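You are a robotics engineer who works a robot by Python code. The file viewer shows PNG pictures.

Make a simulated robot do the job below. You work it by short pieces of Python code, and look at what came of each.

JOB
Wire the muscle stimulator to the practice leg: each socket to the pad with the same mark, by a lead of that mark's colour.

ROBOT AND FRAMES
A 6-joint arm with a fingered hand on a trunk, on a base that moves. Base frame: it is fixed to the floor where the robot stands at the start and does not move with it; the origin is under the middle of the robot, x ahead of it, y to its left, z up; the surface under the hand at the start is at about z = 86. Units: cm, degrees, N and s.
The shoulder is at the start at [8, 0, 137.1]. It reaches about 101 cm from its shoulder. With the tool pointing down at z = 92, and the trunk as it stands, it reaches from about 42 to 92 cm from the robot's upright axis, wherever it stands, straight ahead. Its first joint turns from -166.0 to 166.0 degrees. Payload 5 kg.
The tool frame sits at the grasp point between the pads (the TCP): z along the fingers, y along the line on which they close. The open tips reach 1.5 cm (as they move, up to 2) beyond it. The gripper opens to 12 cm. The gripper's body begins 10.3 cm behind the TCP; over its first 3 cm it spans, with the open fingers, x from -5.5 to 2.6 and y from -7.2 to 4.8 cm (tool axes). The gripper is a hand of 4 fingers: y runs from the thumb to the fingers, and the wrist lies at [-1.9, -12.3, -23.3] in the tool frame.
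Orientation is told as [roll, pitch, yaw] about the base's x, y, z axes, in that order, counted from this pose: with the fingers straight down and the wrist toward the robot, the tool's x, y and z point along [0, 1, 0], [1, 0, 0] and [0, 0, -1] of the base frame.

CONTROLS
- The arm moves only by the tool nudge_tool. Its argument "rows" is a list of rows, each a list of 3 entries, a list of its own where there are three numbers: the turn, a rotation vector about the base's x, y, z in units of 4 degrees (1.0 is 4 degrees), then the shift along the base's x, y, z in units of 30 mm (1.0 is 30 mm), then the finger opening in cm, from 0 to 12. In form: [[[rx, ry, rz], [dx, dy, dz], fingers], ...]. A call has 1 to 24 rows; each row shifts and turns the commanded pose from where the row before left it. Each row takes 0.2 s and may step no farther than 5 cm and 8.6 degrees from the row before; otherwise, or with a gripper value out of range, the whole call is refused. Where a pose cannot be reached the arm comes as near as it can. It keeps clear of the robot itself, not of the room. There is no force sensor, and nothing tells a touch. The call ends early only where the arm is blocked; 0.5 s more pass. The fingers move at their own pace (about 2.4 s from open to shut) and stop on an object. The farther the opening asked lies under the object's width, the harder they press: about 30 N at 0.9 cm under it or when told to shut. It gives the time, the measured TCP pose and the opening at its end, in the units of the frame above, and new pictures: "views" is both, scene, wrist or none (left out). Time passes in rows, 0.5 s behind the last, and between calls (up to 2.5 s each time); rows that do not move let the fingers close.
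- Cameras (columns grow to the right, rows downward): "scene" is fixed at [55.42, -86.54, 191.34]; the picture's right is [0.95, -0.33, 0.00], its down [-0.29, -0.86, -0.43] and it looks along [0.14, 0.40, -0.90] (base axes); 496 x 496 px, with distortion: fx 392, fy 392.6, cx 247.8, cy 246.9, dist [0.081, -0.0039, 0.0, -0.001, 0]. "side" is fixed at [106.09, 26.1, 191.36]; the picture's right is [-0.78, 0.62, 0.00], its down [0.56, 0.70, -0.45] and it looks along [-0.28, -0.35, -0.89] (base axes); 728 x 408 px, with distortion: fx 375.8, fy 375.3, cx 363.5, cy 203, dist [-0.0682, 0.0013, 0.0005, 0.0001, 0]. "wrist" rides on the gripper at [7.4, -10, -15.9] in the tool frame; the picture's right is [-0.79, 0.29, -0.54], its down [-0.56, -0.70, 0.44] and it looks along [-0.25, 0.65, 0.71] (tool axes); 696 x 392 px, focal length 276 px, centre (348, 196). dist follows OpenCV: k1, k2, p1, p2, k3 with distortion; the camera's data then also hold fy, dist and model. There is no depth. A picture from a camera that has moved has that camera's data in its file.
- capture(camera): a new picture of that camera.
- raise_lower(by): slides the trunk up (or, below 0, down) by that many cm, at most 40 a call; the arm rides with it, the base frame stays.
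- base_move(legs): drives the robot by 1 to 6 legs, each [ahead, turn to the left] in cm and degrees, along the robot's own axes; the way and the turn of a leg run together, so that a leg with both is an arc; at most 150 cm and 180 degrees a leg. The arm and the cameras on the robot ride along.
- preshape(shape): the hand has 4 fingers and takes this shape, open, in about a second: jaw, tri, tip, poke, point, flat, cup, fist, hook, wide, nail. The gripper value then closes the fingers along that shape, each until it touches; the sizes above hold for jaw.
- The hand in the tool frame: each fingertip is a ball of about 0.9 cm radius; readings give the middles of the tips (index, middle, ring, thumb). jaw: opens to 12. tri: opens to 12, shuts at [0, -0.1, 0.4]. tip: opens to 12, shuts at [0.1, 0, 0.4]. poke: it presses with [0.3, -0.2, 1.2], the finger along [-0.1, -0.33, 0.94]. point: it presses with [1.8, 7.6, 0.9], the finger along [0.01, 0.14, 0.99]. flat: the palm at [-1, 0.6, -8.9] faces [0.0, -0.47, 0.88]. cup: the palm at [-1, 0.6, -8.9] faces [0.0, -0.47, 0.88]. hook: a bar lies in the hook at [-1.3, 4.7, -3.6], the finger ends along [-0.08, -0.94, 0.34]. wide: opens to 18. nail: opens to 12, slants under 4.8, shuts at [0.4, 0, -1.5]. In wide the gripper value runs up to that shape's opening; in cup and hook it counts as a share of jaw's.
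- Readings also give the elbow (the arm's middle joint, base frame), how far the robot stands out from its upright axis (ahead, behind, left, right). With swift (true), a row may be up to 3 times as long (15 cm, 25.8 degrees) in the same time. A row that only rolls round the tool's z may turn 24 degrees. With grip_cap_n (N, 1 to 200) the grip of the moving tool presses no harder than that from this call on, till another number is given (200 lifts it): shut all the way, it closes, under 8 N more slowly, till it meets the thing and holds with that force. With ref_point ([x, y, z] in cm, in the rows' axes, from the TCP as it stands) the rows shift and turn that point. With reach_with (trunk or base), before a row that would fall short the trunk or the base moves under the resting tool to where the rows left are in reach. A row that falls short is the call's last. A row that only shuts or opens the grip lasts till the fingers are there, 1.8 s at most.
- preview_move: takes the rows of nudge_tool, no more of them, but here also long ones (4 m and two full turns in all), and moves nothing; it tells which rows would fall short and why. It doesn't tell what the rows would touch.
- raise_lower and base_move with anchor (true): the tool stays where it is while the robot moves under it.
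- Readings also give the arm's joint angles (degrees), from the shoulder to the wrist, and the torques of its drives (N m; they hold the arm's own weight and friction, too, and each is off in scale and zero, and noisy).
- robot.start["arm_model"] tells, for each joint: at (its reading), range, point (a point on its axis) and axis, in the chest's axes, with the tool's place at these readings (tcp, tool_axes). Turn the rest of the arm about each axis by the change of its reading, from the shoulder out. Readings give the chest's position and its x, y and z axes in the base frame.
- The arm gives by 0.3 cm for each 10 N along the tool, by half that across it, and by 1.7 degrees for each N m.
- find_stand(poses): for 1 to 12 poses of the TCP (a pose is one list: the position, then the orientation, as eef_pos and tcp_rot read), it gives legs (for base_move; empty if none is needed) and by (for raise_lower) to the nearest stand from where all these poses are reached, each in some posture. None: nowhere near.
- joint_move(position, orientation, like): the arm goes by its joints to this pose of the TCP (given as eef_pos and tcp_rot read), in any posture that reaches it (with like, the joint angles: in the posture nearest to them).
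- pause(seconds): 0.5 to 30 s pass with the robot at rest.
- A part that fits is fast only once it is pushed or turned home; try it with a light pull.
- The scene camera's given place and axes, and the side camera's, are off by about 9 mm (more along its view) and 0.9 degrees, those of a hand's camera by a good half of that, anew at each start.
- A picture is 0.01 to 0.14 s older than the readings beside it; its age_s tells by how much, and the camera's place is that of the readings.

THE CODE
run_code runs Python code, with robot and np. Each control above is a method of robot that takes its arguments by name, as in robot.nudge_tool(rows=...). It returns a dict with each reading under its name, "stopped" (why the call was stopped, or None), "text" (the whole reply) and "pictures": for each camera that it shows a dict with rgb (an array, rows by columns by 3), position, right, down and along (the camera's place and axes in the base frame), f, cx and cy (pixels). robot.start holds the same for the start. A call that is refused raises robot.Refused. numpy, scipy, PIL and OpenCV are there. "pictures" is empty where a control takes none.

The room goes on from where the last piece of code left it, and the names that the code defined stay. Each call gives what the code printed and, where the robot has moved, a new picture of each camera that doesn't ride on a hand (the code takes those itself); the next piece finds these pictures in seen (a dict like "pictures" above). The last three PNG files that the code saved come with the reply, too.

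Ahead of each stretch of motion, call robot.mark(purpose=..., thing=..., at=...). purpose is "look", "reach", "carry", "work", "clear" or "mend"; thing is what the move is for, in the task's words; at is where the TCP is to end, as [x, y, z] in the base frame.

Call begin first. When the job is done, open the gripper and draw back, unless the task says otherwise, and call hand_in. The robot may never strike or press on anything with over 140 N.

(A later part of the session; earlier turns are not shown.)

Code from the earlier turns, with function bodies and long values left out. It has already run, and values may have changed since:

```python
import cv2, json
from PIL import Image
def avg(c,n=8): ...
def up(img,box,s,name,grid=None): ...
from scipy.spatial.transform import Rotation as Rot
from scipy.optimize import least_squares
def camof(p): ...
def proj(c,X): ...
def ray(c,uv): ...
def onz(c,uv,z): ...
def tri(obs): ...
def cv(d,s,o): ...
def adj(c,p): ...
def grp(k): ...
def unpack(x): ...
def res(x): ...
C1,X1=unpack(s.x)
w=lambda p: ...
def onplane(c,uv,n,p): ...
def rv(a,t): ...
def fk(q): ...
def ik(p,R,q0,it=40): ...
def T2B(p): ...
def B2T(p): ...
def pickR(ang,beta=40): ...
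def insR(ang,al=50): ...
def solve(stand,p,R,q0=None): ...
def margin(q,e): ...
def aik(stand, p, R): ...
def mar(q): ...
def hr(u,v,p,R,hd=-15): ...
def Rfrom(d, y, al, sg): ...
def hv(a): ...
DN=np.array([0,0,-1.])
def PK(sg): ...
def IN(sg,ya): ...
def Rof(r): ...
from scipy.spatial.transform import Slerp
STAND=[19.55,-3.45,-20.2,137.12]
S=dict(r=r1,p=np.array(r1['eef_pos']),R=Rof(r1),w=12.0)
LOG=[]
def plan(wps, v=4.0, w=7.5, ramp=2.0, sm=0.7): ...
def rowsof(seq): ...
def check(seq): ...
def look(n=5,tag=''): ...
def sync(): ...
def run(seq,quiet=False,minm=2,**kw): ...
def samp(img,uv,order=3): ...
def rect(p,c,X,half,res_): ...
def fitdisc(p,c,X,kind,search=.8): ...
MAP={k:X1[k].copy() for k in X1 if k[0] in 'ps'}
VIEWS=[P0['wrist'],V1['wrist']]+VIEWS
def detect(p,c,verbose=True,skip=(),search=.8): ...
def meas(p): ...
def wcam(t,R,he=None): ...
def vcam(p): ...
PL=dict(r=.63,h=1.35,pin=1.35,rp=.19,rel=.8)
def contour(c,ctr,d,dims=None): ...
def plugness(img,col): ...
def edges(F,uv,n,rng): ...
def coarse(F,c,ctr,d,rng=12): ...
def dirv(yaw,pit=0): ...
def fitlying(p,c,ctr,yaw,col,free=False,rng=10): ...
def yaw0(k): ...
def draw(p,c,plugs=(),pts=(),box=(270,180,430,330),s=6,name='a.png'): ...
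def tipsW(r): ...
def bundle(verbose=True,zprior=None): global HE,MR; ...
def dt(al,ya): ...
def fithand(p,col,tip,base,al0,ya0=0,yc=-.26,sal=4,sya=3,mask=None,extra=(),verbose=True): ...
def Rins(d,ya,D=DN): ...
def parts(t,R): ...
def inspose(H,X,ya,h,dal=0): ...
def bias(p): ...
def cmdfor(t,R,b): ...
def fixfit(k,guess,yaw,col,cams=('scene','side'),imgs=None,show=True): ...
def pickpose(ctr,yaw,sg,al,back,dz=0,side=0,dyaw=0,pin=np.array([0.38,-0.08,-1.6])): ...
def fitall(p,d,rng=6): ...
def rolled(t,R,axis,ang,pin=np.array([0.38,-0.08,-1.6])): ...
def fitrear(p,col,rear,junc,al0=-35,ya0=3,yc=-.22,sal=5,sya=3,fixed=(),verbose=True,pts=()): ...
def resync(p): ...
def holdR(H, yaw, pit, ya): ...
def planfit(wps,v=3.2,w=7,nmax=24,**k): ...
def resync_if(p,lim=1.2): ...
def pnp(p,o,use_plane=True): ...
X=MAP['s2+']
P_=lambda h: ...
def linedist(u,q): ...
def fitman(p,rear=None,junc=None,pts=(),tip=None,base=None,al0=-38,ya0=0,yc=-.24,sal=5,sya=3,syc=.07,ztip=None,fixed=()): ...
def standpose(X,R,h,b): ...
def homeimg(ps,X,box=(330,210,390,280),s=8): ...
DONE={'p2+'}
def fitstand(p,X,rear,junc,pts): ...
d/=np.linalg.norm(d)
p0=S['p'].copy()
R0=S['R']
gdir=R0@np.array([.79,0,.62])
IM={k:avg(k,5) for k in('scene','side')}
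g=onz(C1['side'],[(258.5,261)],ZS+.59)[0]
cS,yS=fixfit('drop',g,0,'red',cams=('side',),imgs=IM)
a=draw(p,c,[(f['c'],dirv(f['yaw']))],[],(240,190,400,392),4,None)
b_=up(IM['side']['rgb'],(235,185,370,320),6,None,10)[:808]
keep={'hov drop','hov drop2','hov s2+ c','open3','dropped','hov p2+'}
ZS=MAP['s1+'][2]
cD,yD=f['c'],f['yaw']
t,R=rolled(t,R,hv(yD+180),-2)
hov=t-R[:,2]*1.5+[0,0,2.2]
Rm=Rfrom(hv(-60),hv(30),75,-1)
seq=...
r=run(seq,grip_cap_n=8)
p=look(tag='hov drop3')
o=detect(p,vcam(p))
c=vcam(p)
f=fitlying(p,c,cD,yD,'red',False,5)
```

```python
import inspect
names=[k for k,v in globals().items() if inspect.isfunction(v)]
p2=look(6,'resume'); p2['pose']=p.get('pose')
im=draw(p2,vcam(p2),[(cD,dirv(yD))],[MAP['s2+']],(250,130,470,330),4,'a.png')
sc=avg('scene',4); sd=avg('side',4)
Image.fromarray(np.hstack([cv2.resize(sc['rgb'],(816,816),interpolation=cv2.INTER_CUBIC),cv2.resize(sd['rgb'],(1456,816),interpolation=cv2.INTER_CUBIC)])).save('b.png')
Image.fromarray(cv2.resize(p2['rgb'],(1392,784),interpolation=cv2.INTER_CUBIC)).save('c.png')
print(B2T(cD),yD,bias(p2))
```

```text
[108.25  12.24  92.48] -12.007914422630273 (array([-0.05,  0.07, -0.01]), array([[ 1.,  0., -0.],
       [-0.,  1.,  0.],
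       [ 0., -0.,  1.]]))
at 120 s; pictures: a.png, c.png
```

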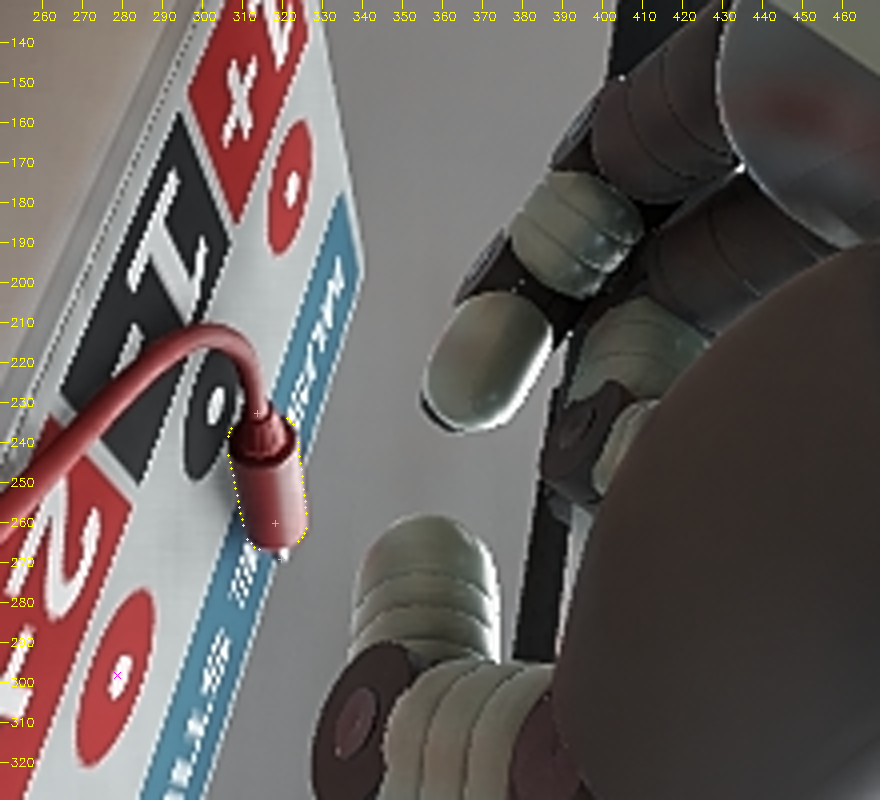

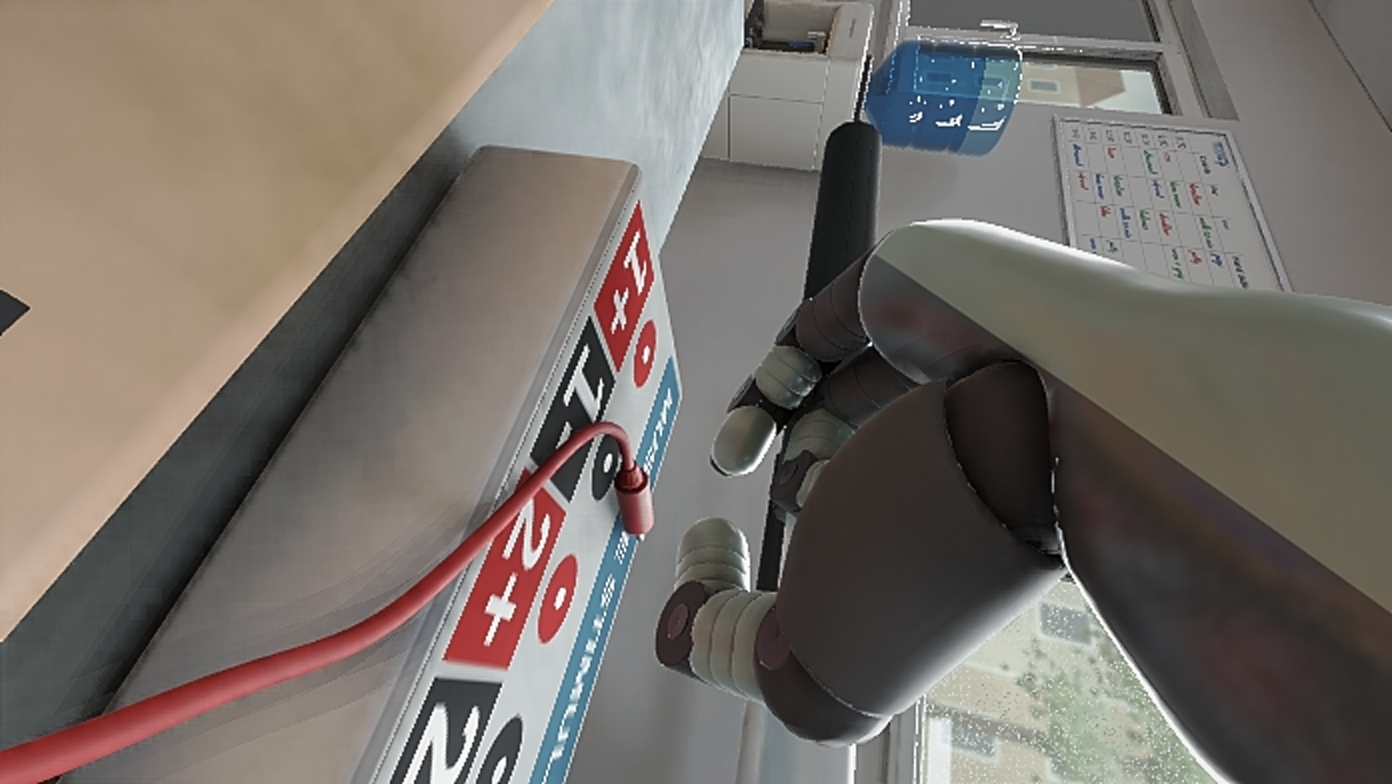

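```python
t,R=pickpose(cD,yD,-1,35,.4,.17); t,R=rolled(t,R,hv(yD+180),-2); tc,Rc=cmdfor(t,R,bias(p))
print(B2T(tc),B2T(S['p']),parts(t,R))
robot.mark(purpose='mend',thing='red lead plug lying on the stimulator',at=[float(x) for x in t])
seq=plan([(tc+[0,0,.8]-.2*dirv(yD),Rc,2.0),(tc,Rc,2.0,.5)],v=1.2,ramp=1.5); print(check(seq))
r=run(seq); print(tipsW(r))
p=look(4,'at plug'); o=detect(p,vcam(p)); 
if o: pnp(p,o)
draw(p,vcam(p),[(cD,dirv(yD))],[MAP['s2+']],(290,180,420,310),6,'a.png')
```

```text
[109.44  12.04  92.06] [108.17  12.33  95.11] {'cam': [89.1, 5.1, 95.0], 'wrist': [89.1, 3.3, 106.6], 'flange': [94.5, 6.7, 103.5], 'idxMCP': [102.4, 16.7, 95.8], 'thumbMCP': [100.4, 8.7, 96.1], 'thumbDIP': [106.5, 8.3, 92.8], 'idxPIP': [106.7, 17.3, 93.8]}
(5, 'margin', np.float64(57.9), 'min|q6|', 43, 'maxstep', 3)
t 120.8 tab [109.34  12.09  92.27] err [-0.1   0.05  0.21] [ 0.1  -0.11 -0.23] w 2.03 tips [0.41, 1.83, -1.36] [0.18, -2.0, -1.74] trunk 137.17
[[108.4   14.15  92.78]
 [107.41  10.43  93.05]]
   s1+ [362.47 170.64] [ 0.09 -0.  ] r 1.21 n 48 rms 0.015 con 71
   s1- [346.1  230.56] [ 0.1 -0.1] r 1.15 n 47 rms 0.053 con 65
   s2+ [326.   303.62] [ 0.1  -0.08] r 1.20 n 45 rms 0.011 con 82
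pnp ['s1+', 's1-', 's2+'] [-0.    0.09 -0.02] res 2.6
at 121 s; pictures: scene, side, a.png
```

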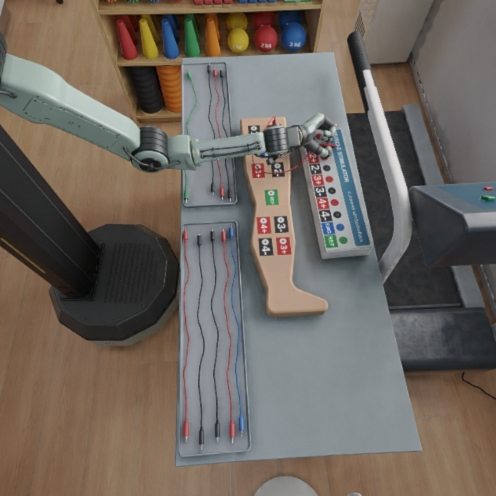

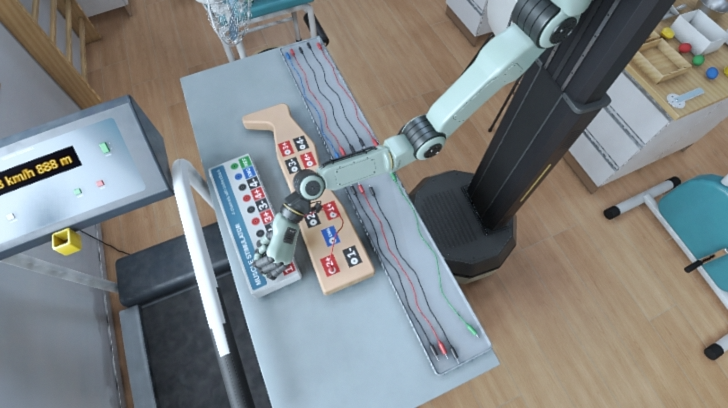

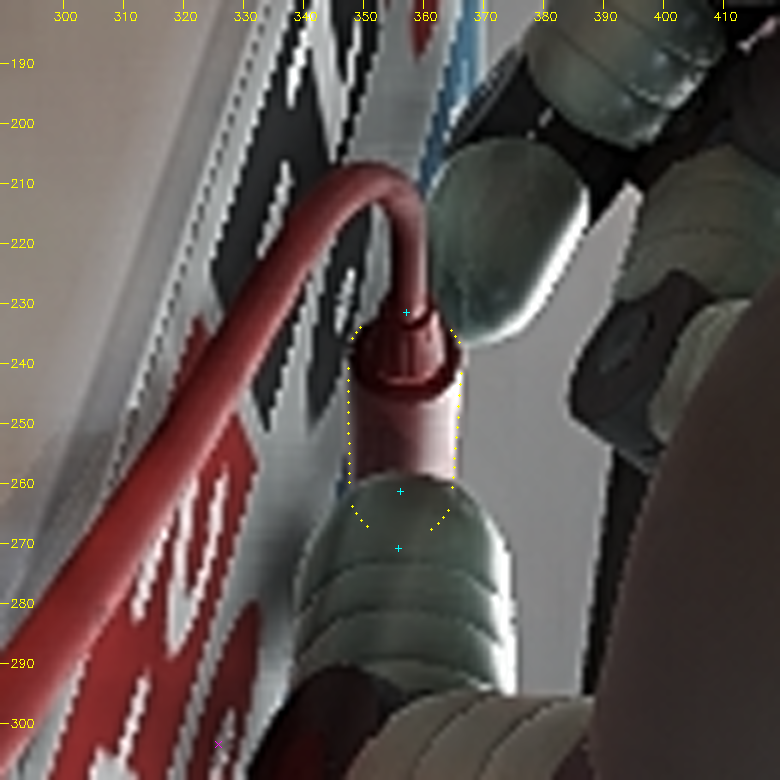

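```python
r=run([(S['p']+[0,0,.06],S['R'],0.0)]+[(S['p']+[0,0,.06],S['R'],0.0)],grip_cap_n=8); print(tipsW(r))
p=look(4,'closed'); draw(p,vcam(p),[(cD,dirv(yD))],[MAP['s2+']],(310,200,400,290),8,'a.png')
```

```text
t 121.7 tab [109.35  12.21  92.31] err [-0.09  0.17  0.19] [ 0.17 -0.23 -0.14] w 0.55 tips [0.49, 1.13, -1.29] [0.32, -1.53, -1.61] trunk 137.17
[[108.27  13.58  92.69]
 [107.55  11.    92.91]]
at 122 s; pictures: scene, side, a.png
```

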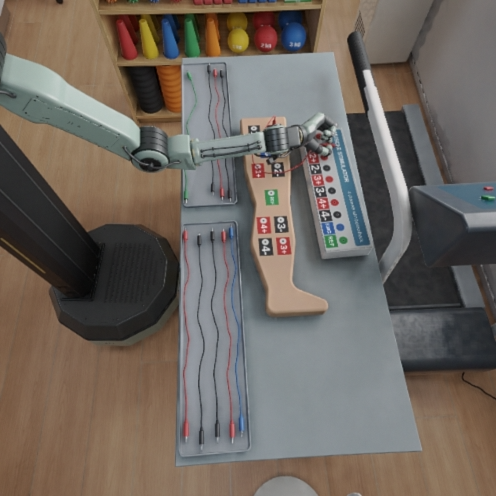

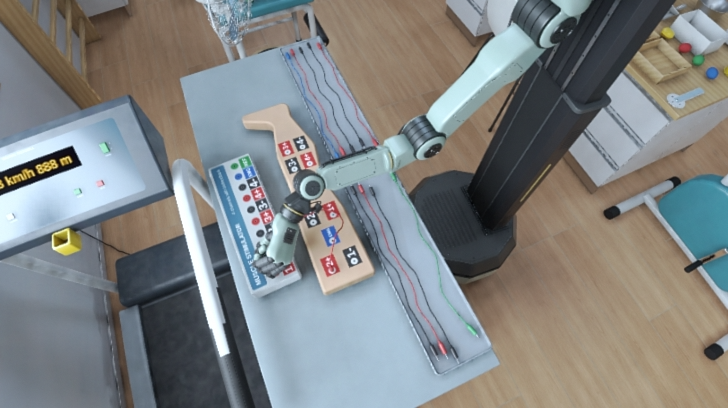

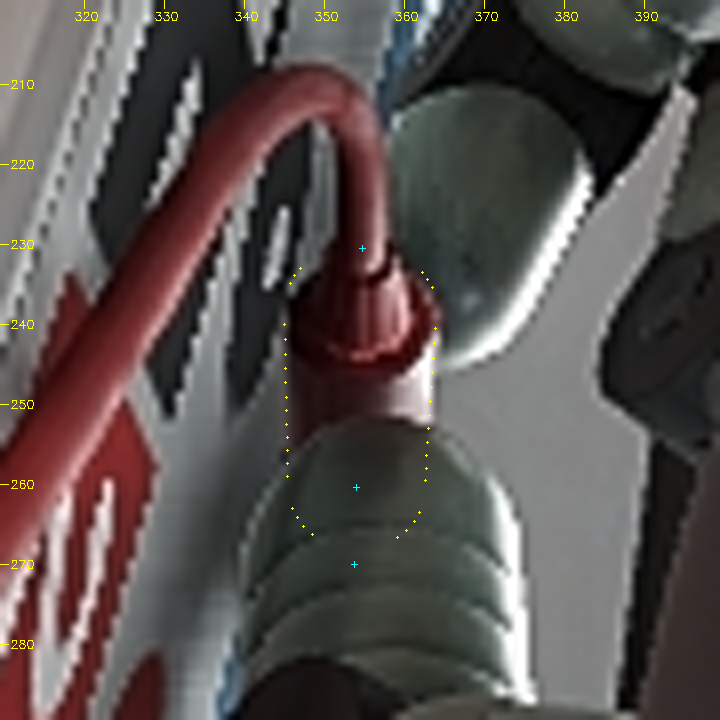

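```python
p0=S['p'].copy()
r=run([(p0+[0,0,z],S['R'],0.0) for z in(.2,.45,.9,1.6,2.3)],grip_cap_n=6)
p=look(4,'lifted'); o=detect(p,vcam(p)); 
if o: pnp(p,o)
draw(p,vcam(p),[],[MAP['s2+']],(325,215,385,275),14,'a.png')
```

```text
t 123.2 tab [109.29  11.93  94.3 ] err [-0.15 -0.11 -0.12] [-0.1  -0.07 -0.13] w 0.65 tips [0.52, 1.16, -1.48] [0.35, -1.55, -1.69] trunk 137.16
   s1+ [330.57 165.34] [-0.02 -0.2 ] r 1.18 n 48 rms 0.016 con 114
   s1- [311.29 221.5 ] [-0.01 -0.16] r 1.20 n 39 rms 0.014 con 80
   s2+ [286.91 292.74] [ 0.04 -0.18] r 1.20 n 48 rms 0.008 con 117
pnp ['s1+', 's1-', 's2+'] [-0.02  0.17  0.  ] res 1.1
at 123 s; pictures: scene, side, a.png
```

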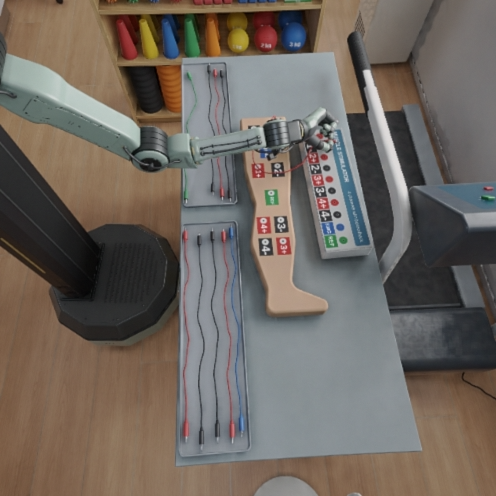

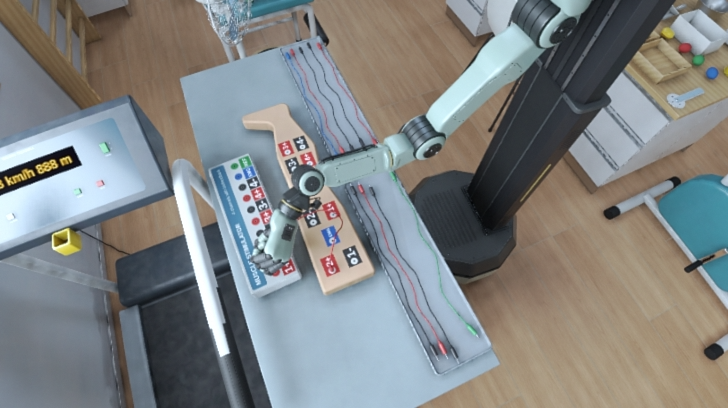

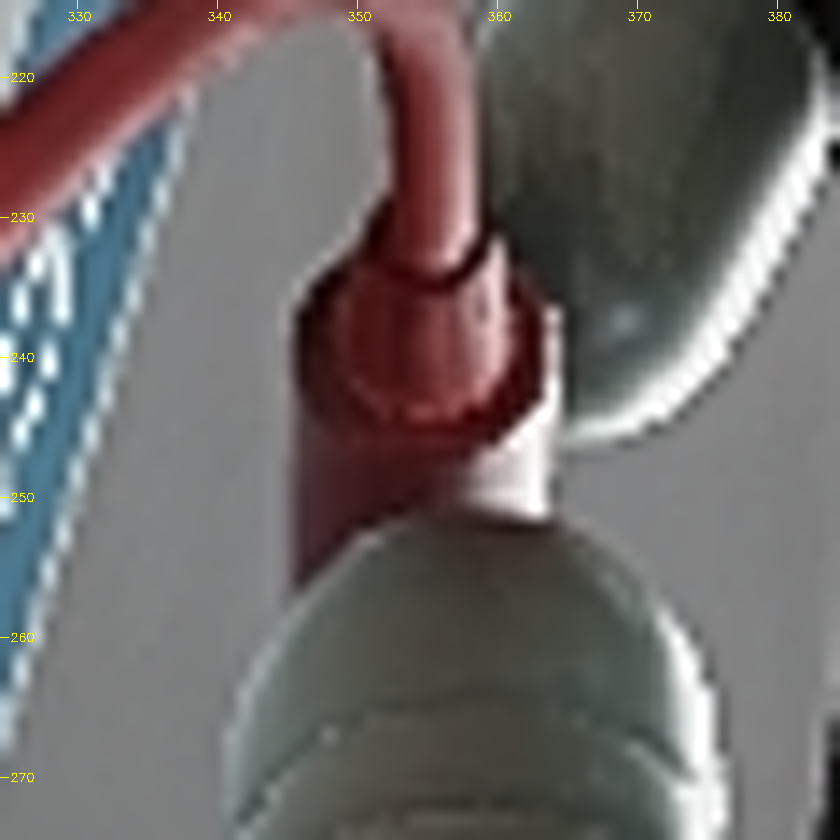

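```python
H=fitman(p,rear=(354.8,239.0),junc=(355.3,231.3),pts=[(345.5,244),(345.4,254),(364.3,243),(363.8,250)],al0=-36)
t0,R0=p['pose']; print('dir',B2T(R0@H['d']))
draw(p,vcam(p),[(t0+R0@H['c'],R0@H['d'])],[],(325,215,385,275),14,'a.png')
X=MAP['s2+']; t,R=inspose(H,X,-20,1.2); print(B2T(t),parts(t,R),aik(STAND,t,R))
```

```text
in hand [  0.51  -0.25  -1.01 -34.76  -0.9 ] sd [0.07 0.06 0.11 0.89 2.29] tip [-1.06 -0.3   1.25] worst 0.5 pinch behind centre 0.36 off axis 0.38
dir [ 0.97 -0.23 -0.01]
[106.12   8.34  94.73] {'cam': [94.4, 9.1, 113.0], 'wrist': [89.2, -1.3, 112.6], 'flange': [94.4, 0.2, 108.1], 'idxMCP': [107.8, 3.9, 102.6], 'thumbMCP': [99.9, 6.2, 102.7], 'thumbDIP': [101.7, 8.9, 96.7], 'idxPIP': [109.8, 5.3, 98.5]} [ -3.    37.31  68.42  16.77 -58.71  27.02]
at 123 s; pictures: a.png
```

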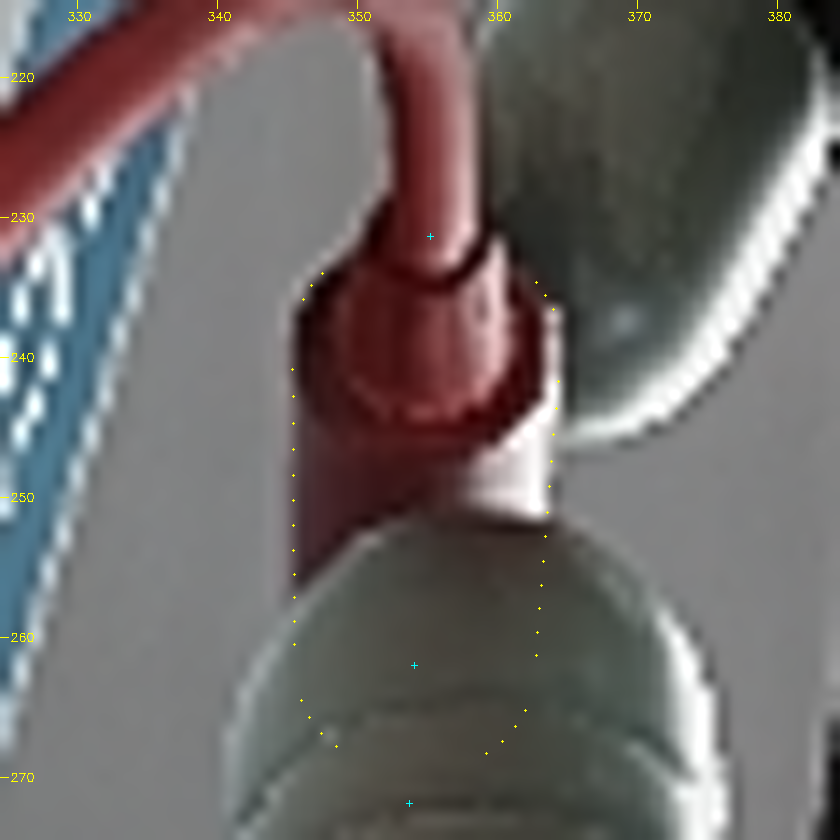

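```python
def lowest(seq,H):
    # lowest z of plug tip, finger tips and camera along the path
    o=[]
    for a,b,w in seq:
        o.append([(a+b@H['tip'])[2],min((a+b@np.array(v))[2] for v in((.4,1.2,-1.4),(.3,-1.5,-1.7),(.4,-4.3,-2.2),(.8,4.6,-4),(-3.35,-.83,-6.44)))-.9,(a+b@np.array((7.8,-11,-17)))[2]])
    return np.array(o).min(0).round(1)
t,R=inspose(H,X,-20,1.0); tc,Rc=cmdfor(t,R,bias(p))
Rm=Slerp([0,1],Rot.from_matrix([S['R'],Rc]))(.5).as_matrix()
seq=planfit([((S['p']+tc)/2+[0,0,1.3],Rm,0.0),(tc,Rc,0.0)],v=2,w=7.5,ramp=2.5); print(check(seq),lowest(seq,H))
robot.mark(purpose='carry',thing='red lead plug to socket 2+',at=[float(x) for x in t])
r=run(seq,grip_cap_n=5)
p=look(4,'over s2+'); o={k:v for k,v in detect(p,vcam(p)).items()}
if o: pnp(p,o)
t0,R0=p.get('pose') or meas(p)
a=draw(p,vcam(p),[(t0+R0@H['c'],R0@H['d'])],[X],(325,215,385,275),14,'a.png'); draw(p,vcam(p),[],list(MAP.values()),(230,120,470,360),3,'b.png')
```

```text
(19, 'margin', np.float64(56.6), 'min|q6|', 46, 'maxstep', 9) [92.9 94.1 97.6]
t 127.6 tab [106.16   8.11  94.41] err [-0.11 -0.12 -0.15] [-0.15 -0.02 -0.36] w 0.64 tips [0.52, 1.16, -1.48] [0.35, -1.55, -1.69] trunk 137.16
   s1+ [237.39 287.42] [ 0.01 -0.01] r 1.20 n 48 rms 0.003 con 134
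   s1- [295.7  282.68] [-0.02 -0.01] r 1.20 n 48 rms 0.004 con 133
pnp ['s1+', 's1-'] [0.   0.01 0.01] res 0.6
at 128 s; pictures: scene, side, a.png, b.png
```

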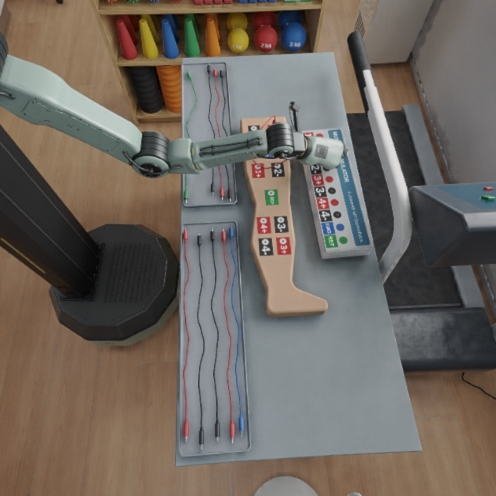

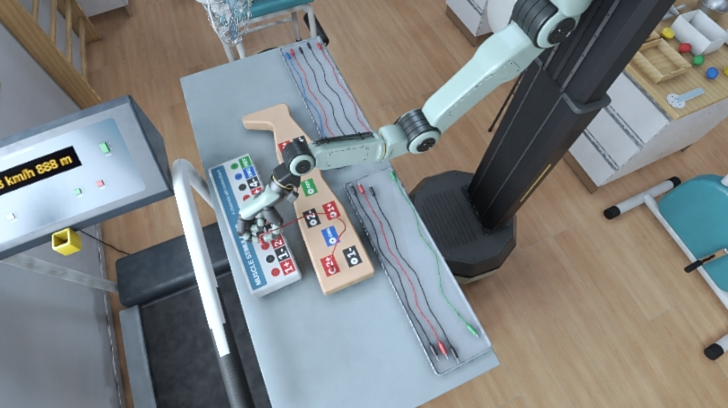

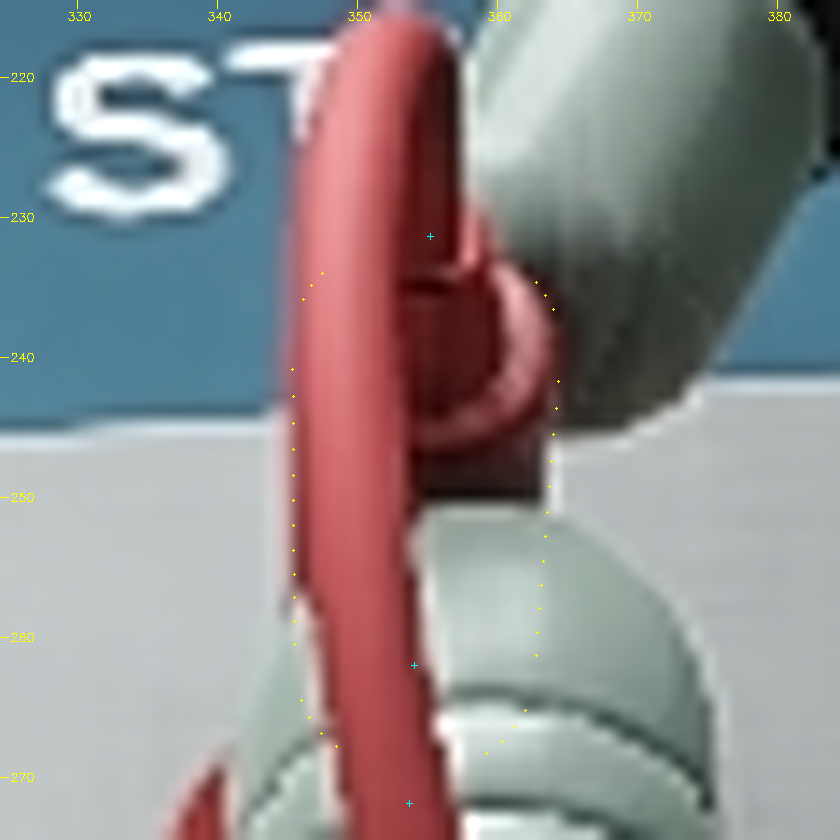

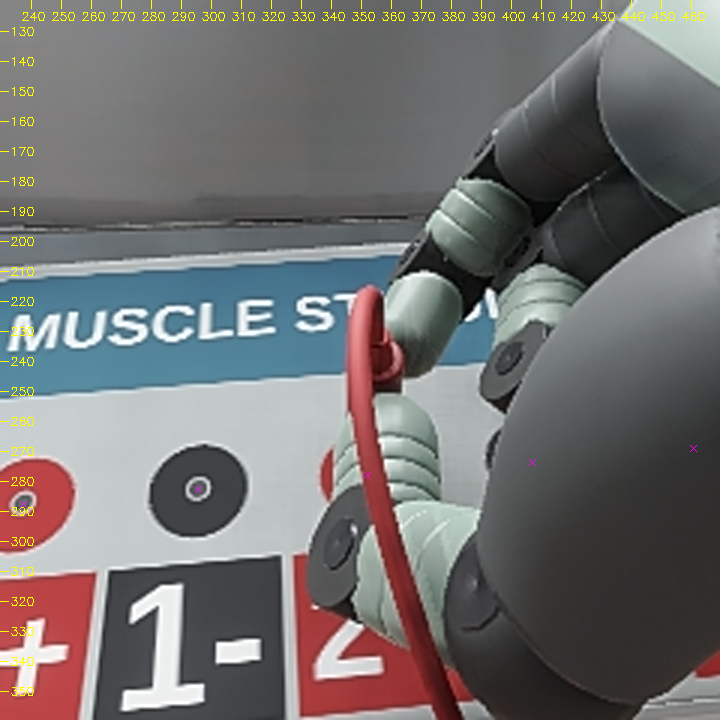

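```python
def fixview(cn,X,plugs=(),pts=(),half=22,s=14,n=10,name=None):
    q=avg(cn,n); u=proj(C1[cn],X)[0].round().astype(int); box=(u[0]-half,u[1]-half,u[0]+half,u[1]+half)
    im=up(q['rgb'],box,s,None,10); f=lambda uv:tuple(np.round((np.array(uv)-box[:2]+.5)*s-.5).astype(int).tolist())
    for ctr,d in plugs:
        for t_ in(PL['h'],PL['h']+PL['pin'],-PL['h'],-PL['h']-PL['rel']): cv2.drawMarker(im,f(proj(C1[cn],ctr+t_*d)[0]),(0,255,255),cv2.MARKER_CROSS,7,1)
    for Y in pts: cv2.drawMarker(im,f(proj(C1[cn],Y)[0]),(255,0,255),cv2.MARKER_TILTED_CROSS,7,1)
    if name: Image.fromarray(im).save(name)
    return im
print('tip-hole',B2T(t0+R0@H['tip']-X),'dir',B2T(R0@H['d']))
Image.fromarray(np.hstack([fixview(cn,X,[(t0+R0@H['c'],R0@H['d'])],[X,MAP['s1-'],MAP['s2-']]) for cn in('side','scene')])).save('a.png')
```

```text
tip-hole [ 0.01 -0.11  0.91] dir [-0. -0. -1.]
at 128 s; pictures: a.png
```

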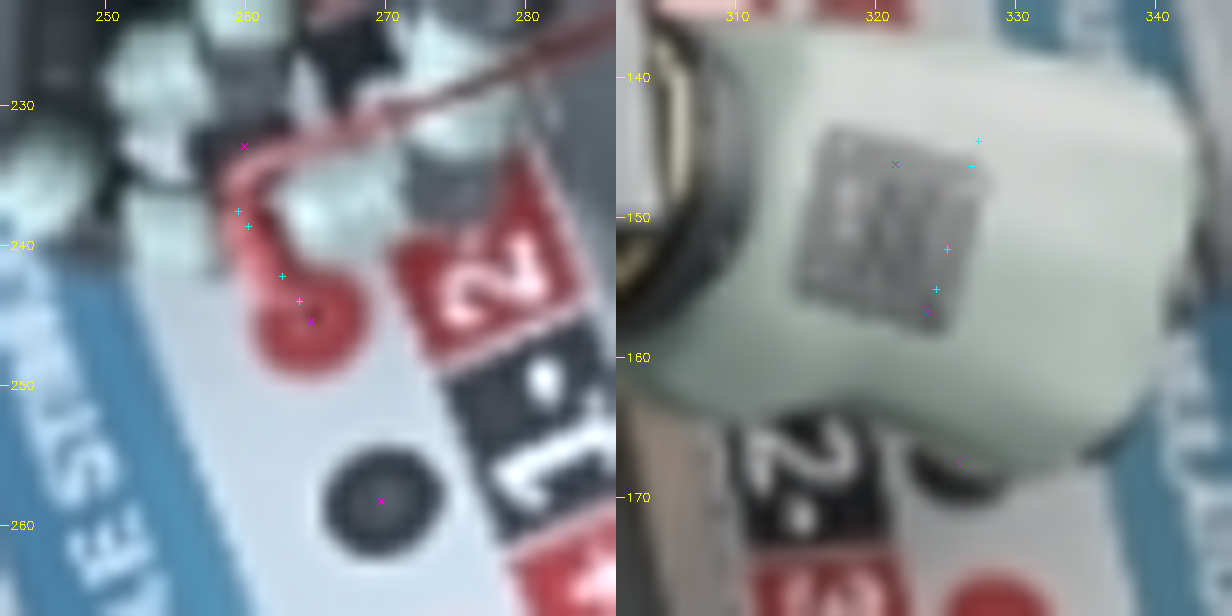

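```python
b=bias(p); t,R=inspose(H,X,-20,-.35); tc,Rc=cmdfor(t,R,b); t1,R1=cmdfor(*inspose(H,X,-20,.4),b)
robot.mark(purpose='work',thing='red lead plug into socket 2+',at=[float(x) for x in inspose(H,X,-20,-1.38)[0]])
r=run([(t1,Rc,0.),((t1+tc)/2,Rc,0.),(tc,Rc,0.)])
def held(p,H,X,box=(325,215,385,275),s=14,name='a.png',skip=()):
    o={k:v for k,v in detect(p,vcam(p),False).items() if np.linalg.norm(MAP[k]-X)>1 and k not in DONE and k not in skip}
    if o: pnp(p,o)
    t0,R0=p.get('pose') or meas(p); print('tip-hole',B2T(t0+R0@H['tip']-X),'dir',B2T(R0@H['d']),'w',p['r']['width'])
    return draw(p,vcam(p),[(t0+R0@H['c'],R0@H['d'])],[X],box,s,name)
p=look(4,'entered'); _=held(p,H,X)
```

```text
t 128.4 tab [106.2    8.36  93.31] err [-0.05  0.03  0.  ] [-0.   -0.09 -0.06] w 0.64 tips [0.52, 1.16, -1.48] [0.35, -1.55, -1.69] trunk 137.17
pnp ['s1+', 's1-'] [-0.05  0.01 -0.02] res 0.4
tip-hole [ 0.02  0.02 -0.23] dir [ 0.  0. -1.] w 0.64
at 128 s; pictures: scene, side, a.png
```

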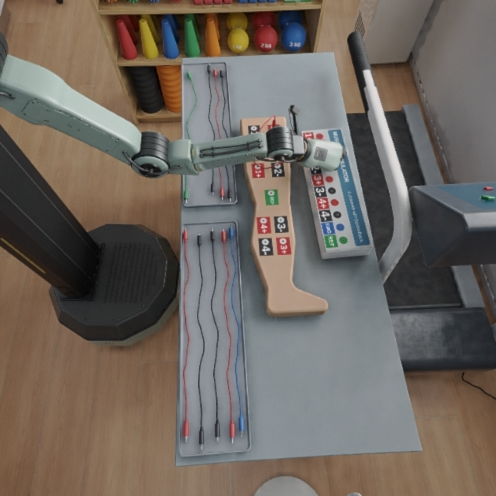

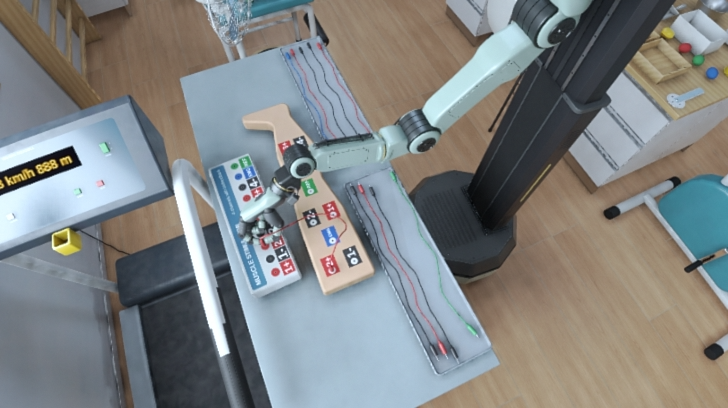

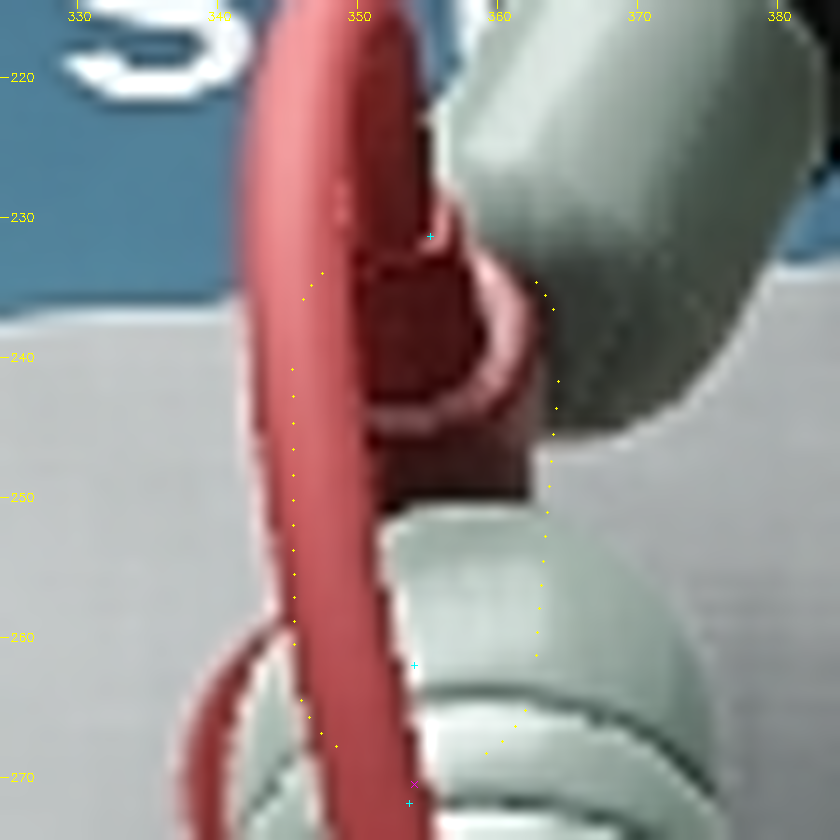

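```python
t0,R0=p['pose']
a=fixview('side',X,[(t0+R0@H['c'],R0@H['d'])],[X,MAP['s1-'],MAP['s2-']],half=14,s=28,n=16)
Image.fromarray(a).save('a.png')
print(VIEWS[-2]['r']['joint torques'],VIEWS[-1]['r']['joint torques'])
c0=wcam(np.zeros(3),np.eye(3))
for ax in np.eye(3): print(proj(c0,H['c']+.1*ax)-proj(c0,H['c']))
print('world', [ (proj(vcam(p),t0+R0@H['c']+.1*T2B(ax))-proj(vcam(p),t0+R0@H['c'])) for ax in np.eye(3)])
p3=look(8,'entered2'); Image.fromarray(np.hstack([up(x['rgb'],(325,200,395,300),7,None,10) for x in (VIEWS[-3],p3)])).save('b.png')
```

```text
[-0.3, 19.43, 1.01, 11.79, 0.58, 1.16, -0.04] [0.11, 18.92, 1.08, 11.67, 0.59, 1.09, -0.08]
[[-1.2  -0.79]]
[[ 0.42 -1.27]]
[[-0.86  0.45]]
world [array([[-0.1 , -1.31]]), array([[-1.53,  0.06]]), array([[ 0.03, -0.84]])]
at 128 s; pictures: a.png, b.png
```

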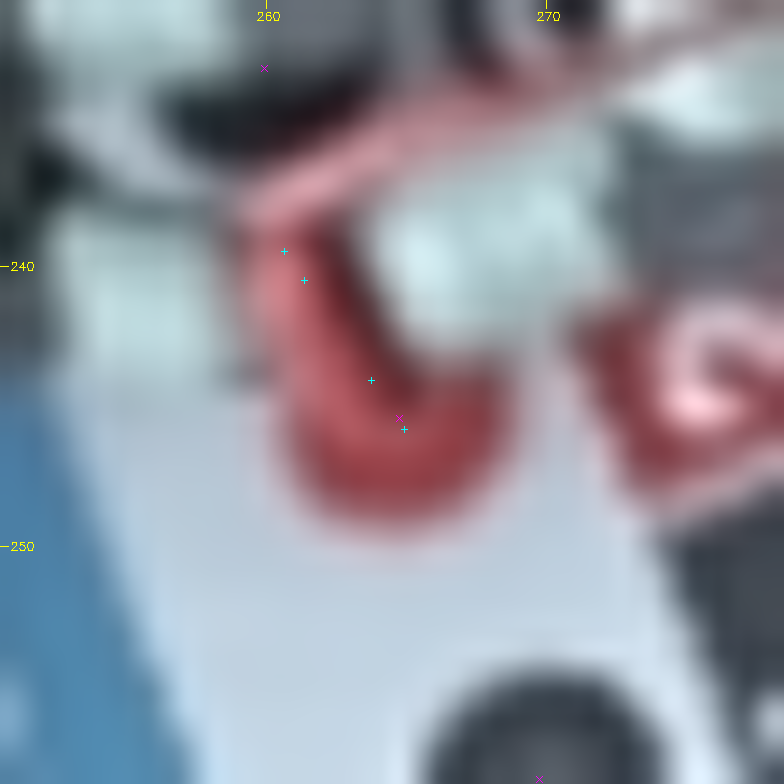

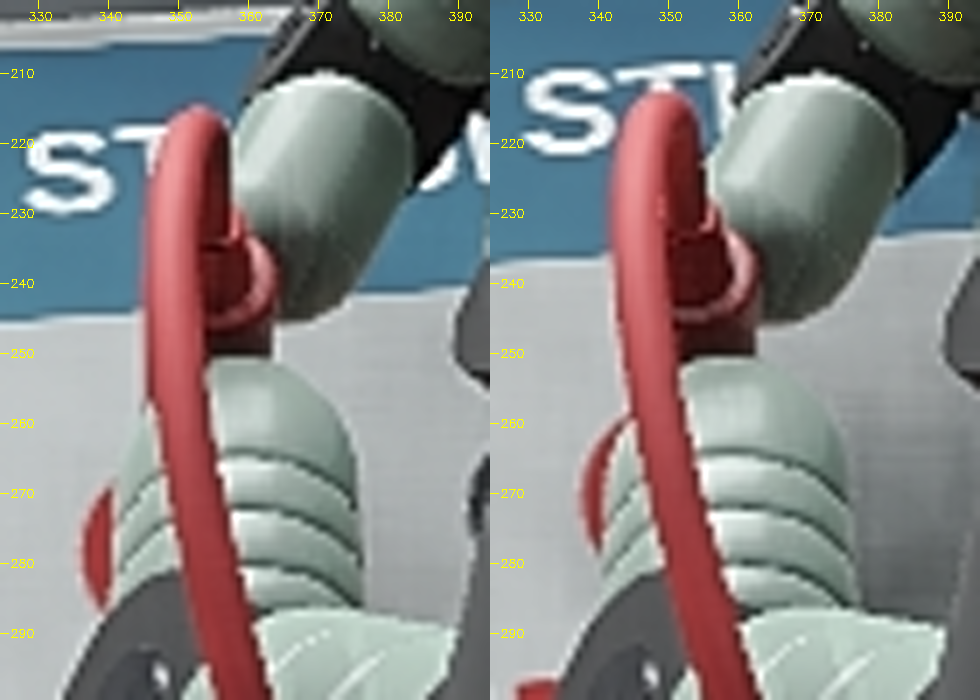

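```python
r_=robot.capture(camera='wrist'); print([k for k in r_.keys()])
for a,b_,r in LOG[-7:]:
    print(r['time_s'],B2T(np.array(r['eef_pos'])-a),r['joint torques'],r['joint angles'])
if 'joint torques' in r_:
    print(np.array([robot.capture(camera='wrist')['joint torques'] for i in range(6)]))
def lk(A,B,box):
    x0,y0,x1,y1=box; g=np.array(np.meshgrid(np.arange(x0,x1,.5),np.arange(y0,y1,.5))).reshape(2,-1).T
    fa=np.array([samp(A[...,i],g,3) for i in range(3)])
    s=least_squares(lambda x:(np.array([samp(B[...,i],g+x[:2],3) for i in range(3)])-fa).ravel(),[-1,-1],loss='soft_l1',f_scale=8); return s.x,np.sqrt(np.mean(s.fun**2))
A=VIEWS[-3]['f32']; B=p3['f32']
for box in[(355,238,363,247),(354,229,360,237),(358,233,364,243),(347,214,358,224),(355,244,364,249)]: print(box,lk(A,B,box))
```

```text
['stopped', 'text', 'taken', 'pictures']
115.3 [-0.03  0.12 -0.07] [-0.07, 19.43, 0.85, 11.85, 0.07, 1.06, -0.01] [-6.9, 38.8, 0.0, 66.2, 5.0, -59.7, 28.4]
119.5 [-0.14  0.02 -0.06] [0.28, 18.63, 0.94, 11.63, 1.22, 0.9, 0.08] [-7.6, 34.3, 0.0, 68.8, 35.8, -48.0, -104.9]
120.8 [-0.1   0.05  0.21] [0.11, 17.97, 1.23, 10.32, 1.02, 0.7, 0.06] [-7.3, 36.2, 0.0, 60.5, 39.9, -43.0, -110.6]
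121.7 [-0.09  0.17  0.19] [0.88, 16.55, 1.1, 9.43, 0.26, 0.52, 0.07] [-7.4, 36.2, 0.0, 60.6, 39.9, -43.1, -110.4]
123.2 [-0.15 -0.11 -0.12] [0.08, 19.8, 1.1, 11.55, 1.3, 0.91, 0.0] [-7.3, 36.3, 0.0, 64.0, 37.5, -46.0, -107.3]
127.6 [-0.11 -0.12 -0.15] [-0.3, 19.43, 1.01, 11.79, 0.58, 1.16, -0.04] [-3.0, 37.2, 0.0, 68.2, 16.7, -58.3, 26.9]
128.4 [-0.05  0.03  0.  ] [0.11, 18.92, 1.08, 11.67, 0.59, 1.09, -0.08] [-2.9, 37.1, 0.0, 66.3, 17.7, -56.5, 25.7]
(355, 238, 363, 247) (array([-1.41, -0.86]), np.float32(14.042315))
(354, 229, 360, 237) (array([-2.07, -1.4 ]), np.float32(15.414882))
(358, 233, 364, 243) (array([-1.48, -0.82]), np.float32(22.880001))
(347, 214, 358, 224) (array([-3.4 , -2.34]), np.float32(32.61697))
(355, 244, 364, 249) (array([-1.01, -1.04]), np.float32(12.215261))
at 128 s; pictures: none, as the robot has not moved
```

```python
def lk2(A,B,box,x0=(0,0)):
    a,b_,c_,d_=box; g=np.array(np.meshgrid(np.arange(a,c_,.5),np.arange(b_,d_,.5))).reshape(2,-1).T
    fa=np.array([samp(A[...,i],g,3) for i in range(3)])
    s=least_squares(lambda x:(np.array([samp(B[...,i],g+x[:2],3) for i in range(3)])-fa).ravel(),x0,loss='soft_l1',f_scale=8); return s.x.round(2)
p0=S['p']+T2B([-.12,-.10,0]); pE=p
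r=run([(p0+[0,0,-z],S['R'],0.) for z in(.12,.25,.5,.85,1.2,1.5,1.75)],grip_cap_n=20)
print(r['joint torques'])
p=look(4,'pressed'); a=held(p,H,X,name=None,s=9,box=(325,210,385,280)); 
b_=draw(p,vcam(p),[(X+[0,0,PL['h']],DN)],[X+[0,0,2.74]],(325,210,385,280),9,None); Image.fromarray(np.hstack([a,b_])).save('a.png')
```

```text
t 130.3 tab [106.14   8.05  91.92] err [ 0.01 -0.19  0.36] [ 0.12 -0.35 -0.06] w 0.38 tips [0.56, 0.97, -1.47] [0.27, -1.24, -1.69] trunk 137.14
[-2.16, 15.37, 1.16, 7.88, 0.68, 0.27, -0.27]
pnp ['s1+', 's1-'] [-0.   -0.04 -0.01] res 0.3
tip-hole [-0.04 -0.33 -1.61] dir [ 0.01  0.   -1.  ] w 0.38
at 131 s; pictures: scene, side, a.png
```

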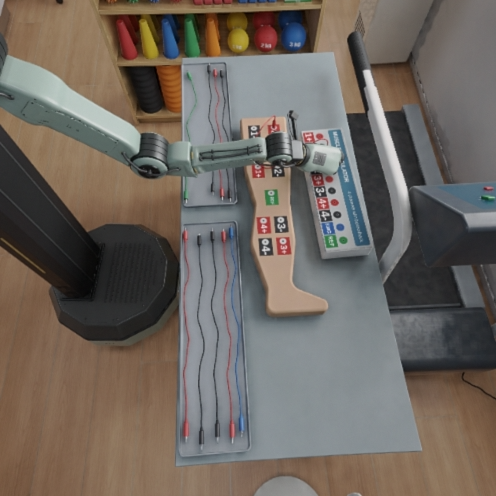

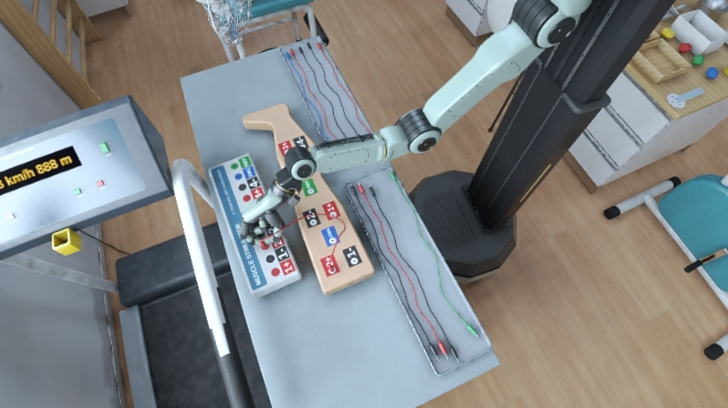

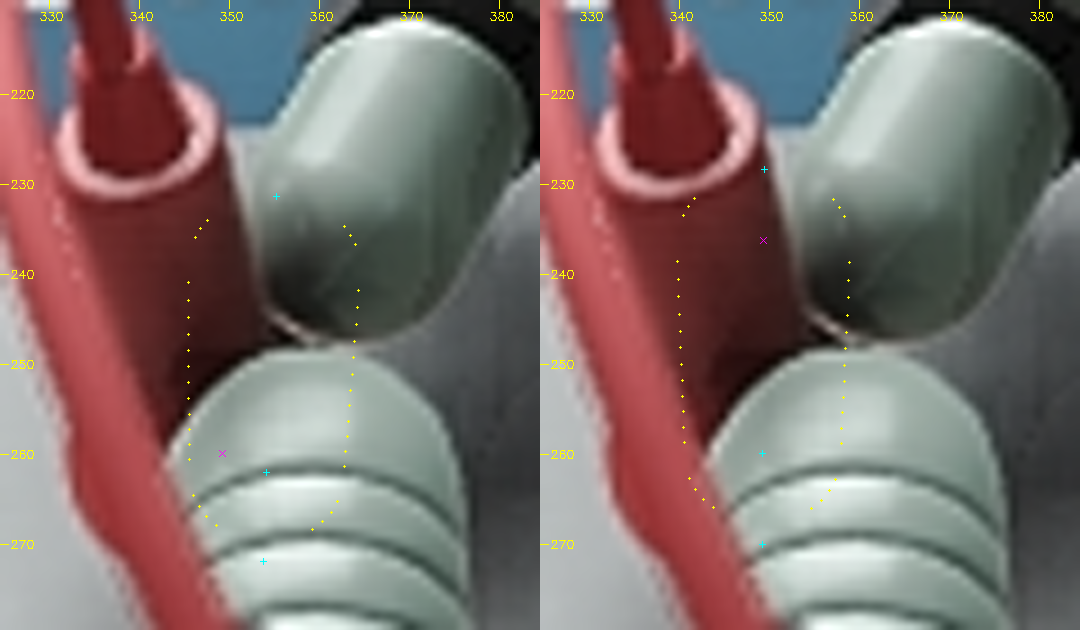

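```python
p=look(8,'squeezed'); p['pose']=VIEWS[-2]['pose']
ctr,d,gap=fitstand(p,X,(339.5,225.0),(336.3,215.6),[(349.3,226),(351.2,235),(353.0,243)])
t0,R0=p['pose']; tw=t0+np.array(p['r']['fingertips'])[[0,3]]@R0.T
for q in tw:
    v=q-ctr; print('along',(v@d).round(2),'perp',B2T(v-d*(v@d)),np.linalg.norm(v-d*(v@d)).round(2))
a=draw(p,vcam(p),[(ctr,d)],[X],(320,205,390,280),10,'a.png')
fixview('side',X,[(ctr,d)],[X,MAP['s1-']],half=14,s=28,n=16,name='b.png')
for i,(a_,b_,r) in enumerate(LOG):
    if r['width']<1.2: print(i,r['time_s'],r['shape'],r['width'],r['fingertips'][0],r['fingertips'][3],B2T(r['eef_pos']))
print([(i,x['tag'],x['r']['time_s']) for i,x in enumerate(VIEWS)])
```

```text
dir [-0.16 -0.18 -0.97] gap 0.56 [0.07 0.01 0.21] worst 1.8
along 0.42 perp [ 0.78 -1.23  0.1 ] 1.46
along 0.73 perp [-1.38 -0.77  0.37] 1.62
4 18.5 tip 0.01 [0.32, 0.44, 0.36] [0.24, -0.74, 0.19] [66.2  54.27 88.45]
5 20.2 tip 0.0 [0.36, 0.36, 0.44] [0.01, -0.58, 0.13] [67.15 51.25 94.03]
7 23.9 tip 0.55 [0.3, 0.95, 0.53] [0.15, -1.41, 0.36] [66.05 54.12 88.  ]
8 25.4 tip 0.0 [0.31, 0.55, 0.52] [0.03, -0.94, 0.25] [66.24 53.32 90.94]
11 33.0 nail 0.61 [0.48, 1.1, -1.38] [0.32, -1.57, -1.66] [66.08 54.99 85.9 ]
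12 34.7 nail 0.55 [0.48, 1.1, -1.38] [0.32, -1.57, -1.66] [65.91 54.08 90.19]
13 36.0 nail 0.44 [0.63, 1.01, -1.39] [0.32, -1.57, -1.66] [66.77 52.92 91.6 ]
14 40.3 nail 0.43 [0.47, 0.96, -1.48] [0.32, -1.57, -1.66] [92.08 21.05 99.2 ]
15 42.0 nail 0.43 [0.47, 0.96, -1.48] [0.32, -1.57, -1.66] [91.84 21.29 93.73]
16 43.3 nail 0.4 [0.49, 1.11, -1.42] [0.17, -1.43, -1.69] [92.05 21.23 92.79]
17 44.3 nail 0.39 [0.49, 1.11, -1.42] [0.17, -1.43, -1.69] [92.   21.28 92.27]
19 47.5 nail 0.84 [0.52, 1.03, -1.58] [0.34, -1.3, -1.84] [91.99 20.99 93.04]
20 48.6 nail 0.52 [0.52, 1.12, -1.53] [0.07, -1.29, -1.8] [92.08 21.03 92.48]
21 49.1 nail 0.52 [0.52, 1.12, -1.53] [0.07, -1.29, -1.8] [92.01 20.91 92.36]
22 50.0 nail 0.51 [0.43, 0.97, -1.45] [0.3, -1.3, -1.7] [91.94 20.93 92.54]
25 58.9 nail 0.21 [0.57, 0.81, -1.42] [0.32, -1.46, -1.63] [66.91 -0.49 87.56]
26 60.3 nail 0.15 [0.47, 0.79, -1.45] [0.21, -1.4, -1.57] [66.96  2.67 87.6 ]
28 65.4 nail 0.45 [0.49, 1.03, -1.42] [0.25, -1.54, -1.74] [66.47  2.77 87.06]
29 66.7 nail 0.44 [0.49, 1.03, -1.42] [0.25, -1.54, -1.74] [66.58  2.83 89.57]
30 68.1 nail 0.34 [0.49, 1.03, -1.42] [0.22, -1.46, -1.66] [66.97  1.91 91.47]
31 73.4 nail 0.01 [0.61, 0.52, -1.63] [0.29, -0.93, -1.91] [106.23   8.23  99.05]
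34 82.5 nail 0.69 [0.46, 1.09, -1.4] [0.12, -1.59, -1.78] [108.17  19.75  92.03]
35 85.7 nail 0.0 [0.64, 0.49, -1.5] [0.35, -0.89, -1.7] [ 91.97  50.01 113.92]
37 91.5 nail 0.63 [0.42, 1.11, -1.47] [0.26, -1.52, -1.69] [107.64  19.64  92.19]
38 92.8 nail 0.53 [0.61, 1.01, -1.47] [0.28, -1.62, -1.58] [107.66  19.39  93.58]
39 95.8 nail 0.46 [0.61, 1.01, -1.47] [0.19, -1.53, -1.7] [ 91.96  50.09 113.87]
40 100.4 nail 0.45 [0.61, 1.01, -1.47] [0.19, -1.53, -1.7] [106.04   8.34  96.71]
41 102.5 nail 0.4 [0.51, 0.89, -1.58] [0.19, -1.53, -1.7] [106.48   8.22  92.62]
42 103.7 nail 0.35 [0.45, 0.76, -1.51] [0.28, -1.51, -1.71] [106.5    8.16  92.07]
44 108.1 nail 0.13 [0.85, 0.44, -1.75] [0.49, -0.84, -1.86] [106.26   8.69  93.37]
45 109.6 nail 0.0 [0.56, 0.33, -1.53] [0.15, -0.75, -1.72] [106.4    8.69  92.45]
47 113.8 nail 0.04 [0.59, 0.79, -1.31] [0.25, -1.53, -1.63] [106.22   8.73  93.06]
51 121.7 nail 0.55 [0.49, 1.13, -1.29] [0.32, -1.53, -1.61] [109.35  12.21  92.31]
52 123.2 nail 0.65 [0.52, 1.16, -1.48] [0.35, -1.55, -1.69] [109.29  11.93  94.3 ]
53 127.6 nail 0.64 [0.52, 1.16, -1.48] [0.35, -1.55, -1.69] [106.16   8.11  94.41]
54 128.4 nail 0.64 [0.52, 1.16, -1.48] [0.35, -1.55, -1.69] [106.2    8.36  93.31]
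55 130.3 nail 0.38 [0.56, 0.97, -1.47] [0.27, -1.24, -1.69] [106.14   8.05  91.92]
Traceback (most recent call last):
  File "code88", line 11, in <module>
    print([(i,x['tag'],x['r']['time_s']) for i,x in enumerate(VIEWS)])
              ~^^^^^^^
KeyError: 'tag'
at 132 s; pictures: a.png, b.png
```

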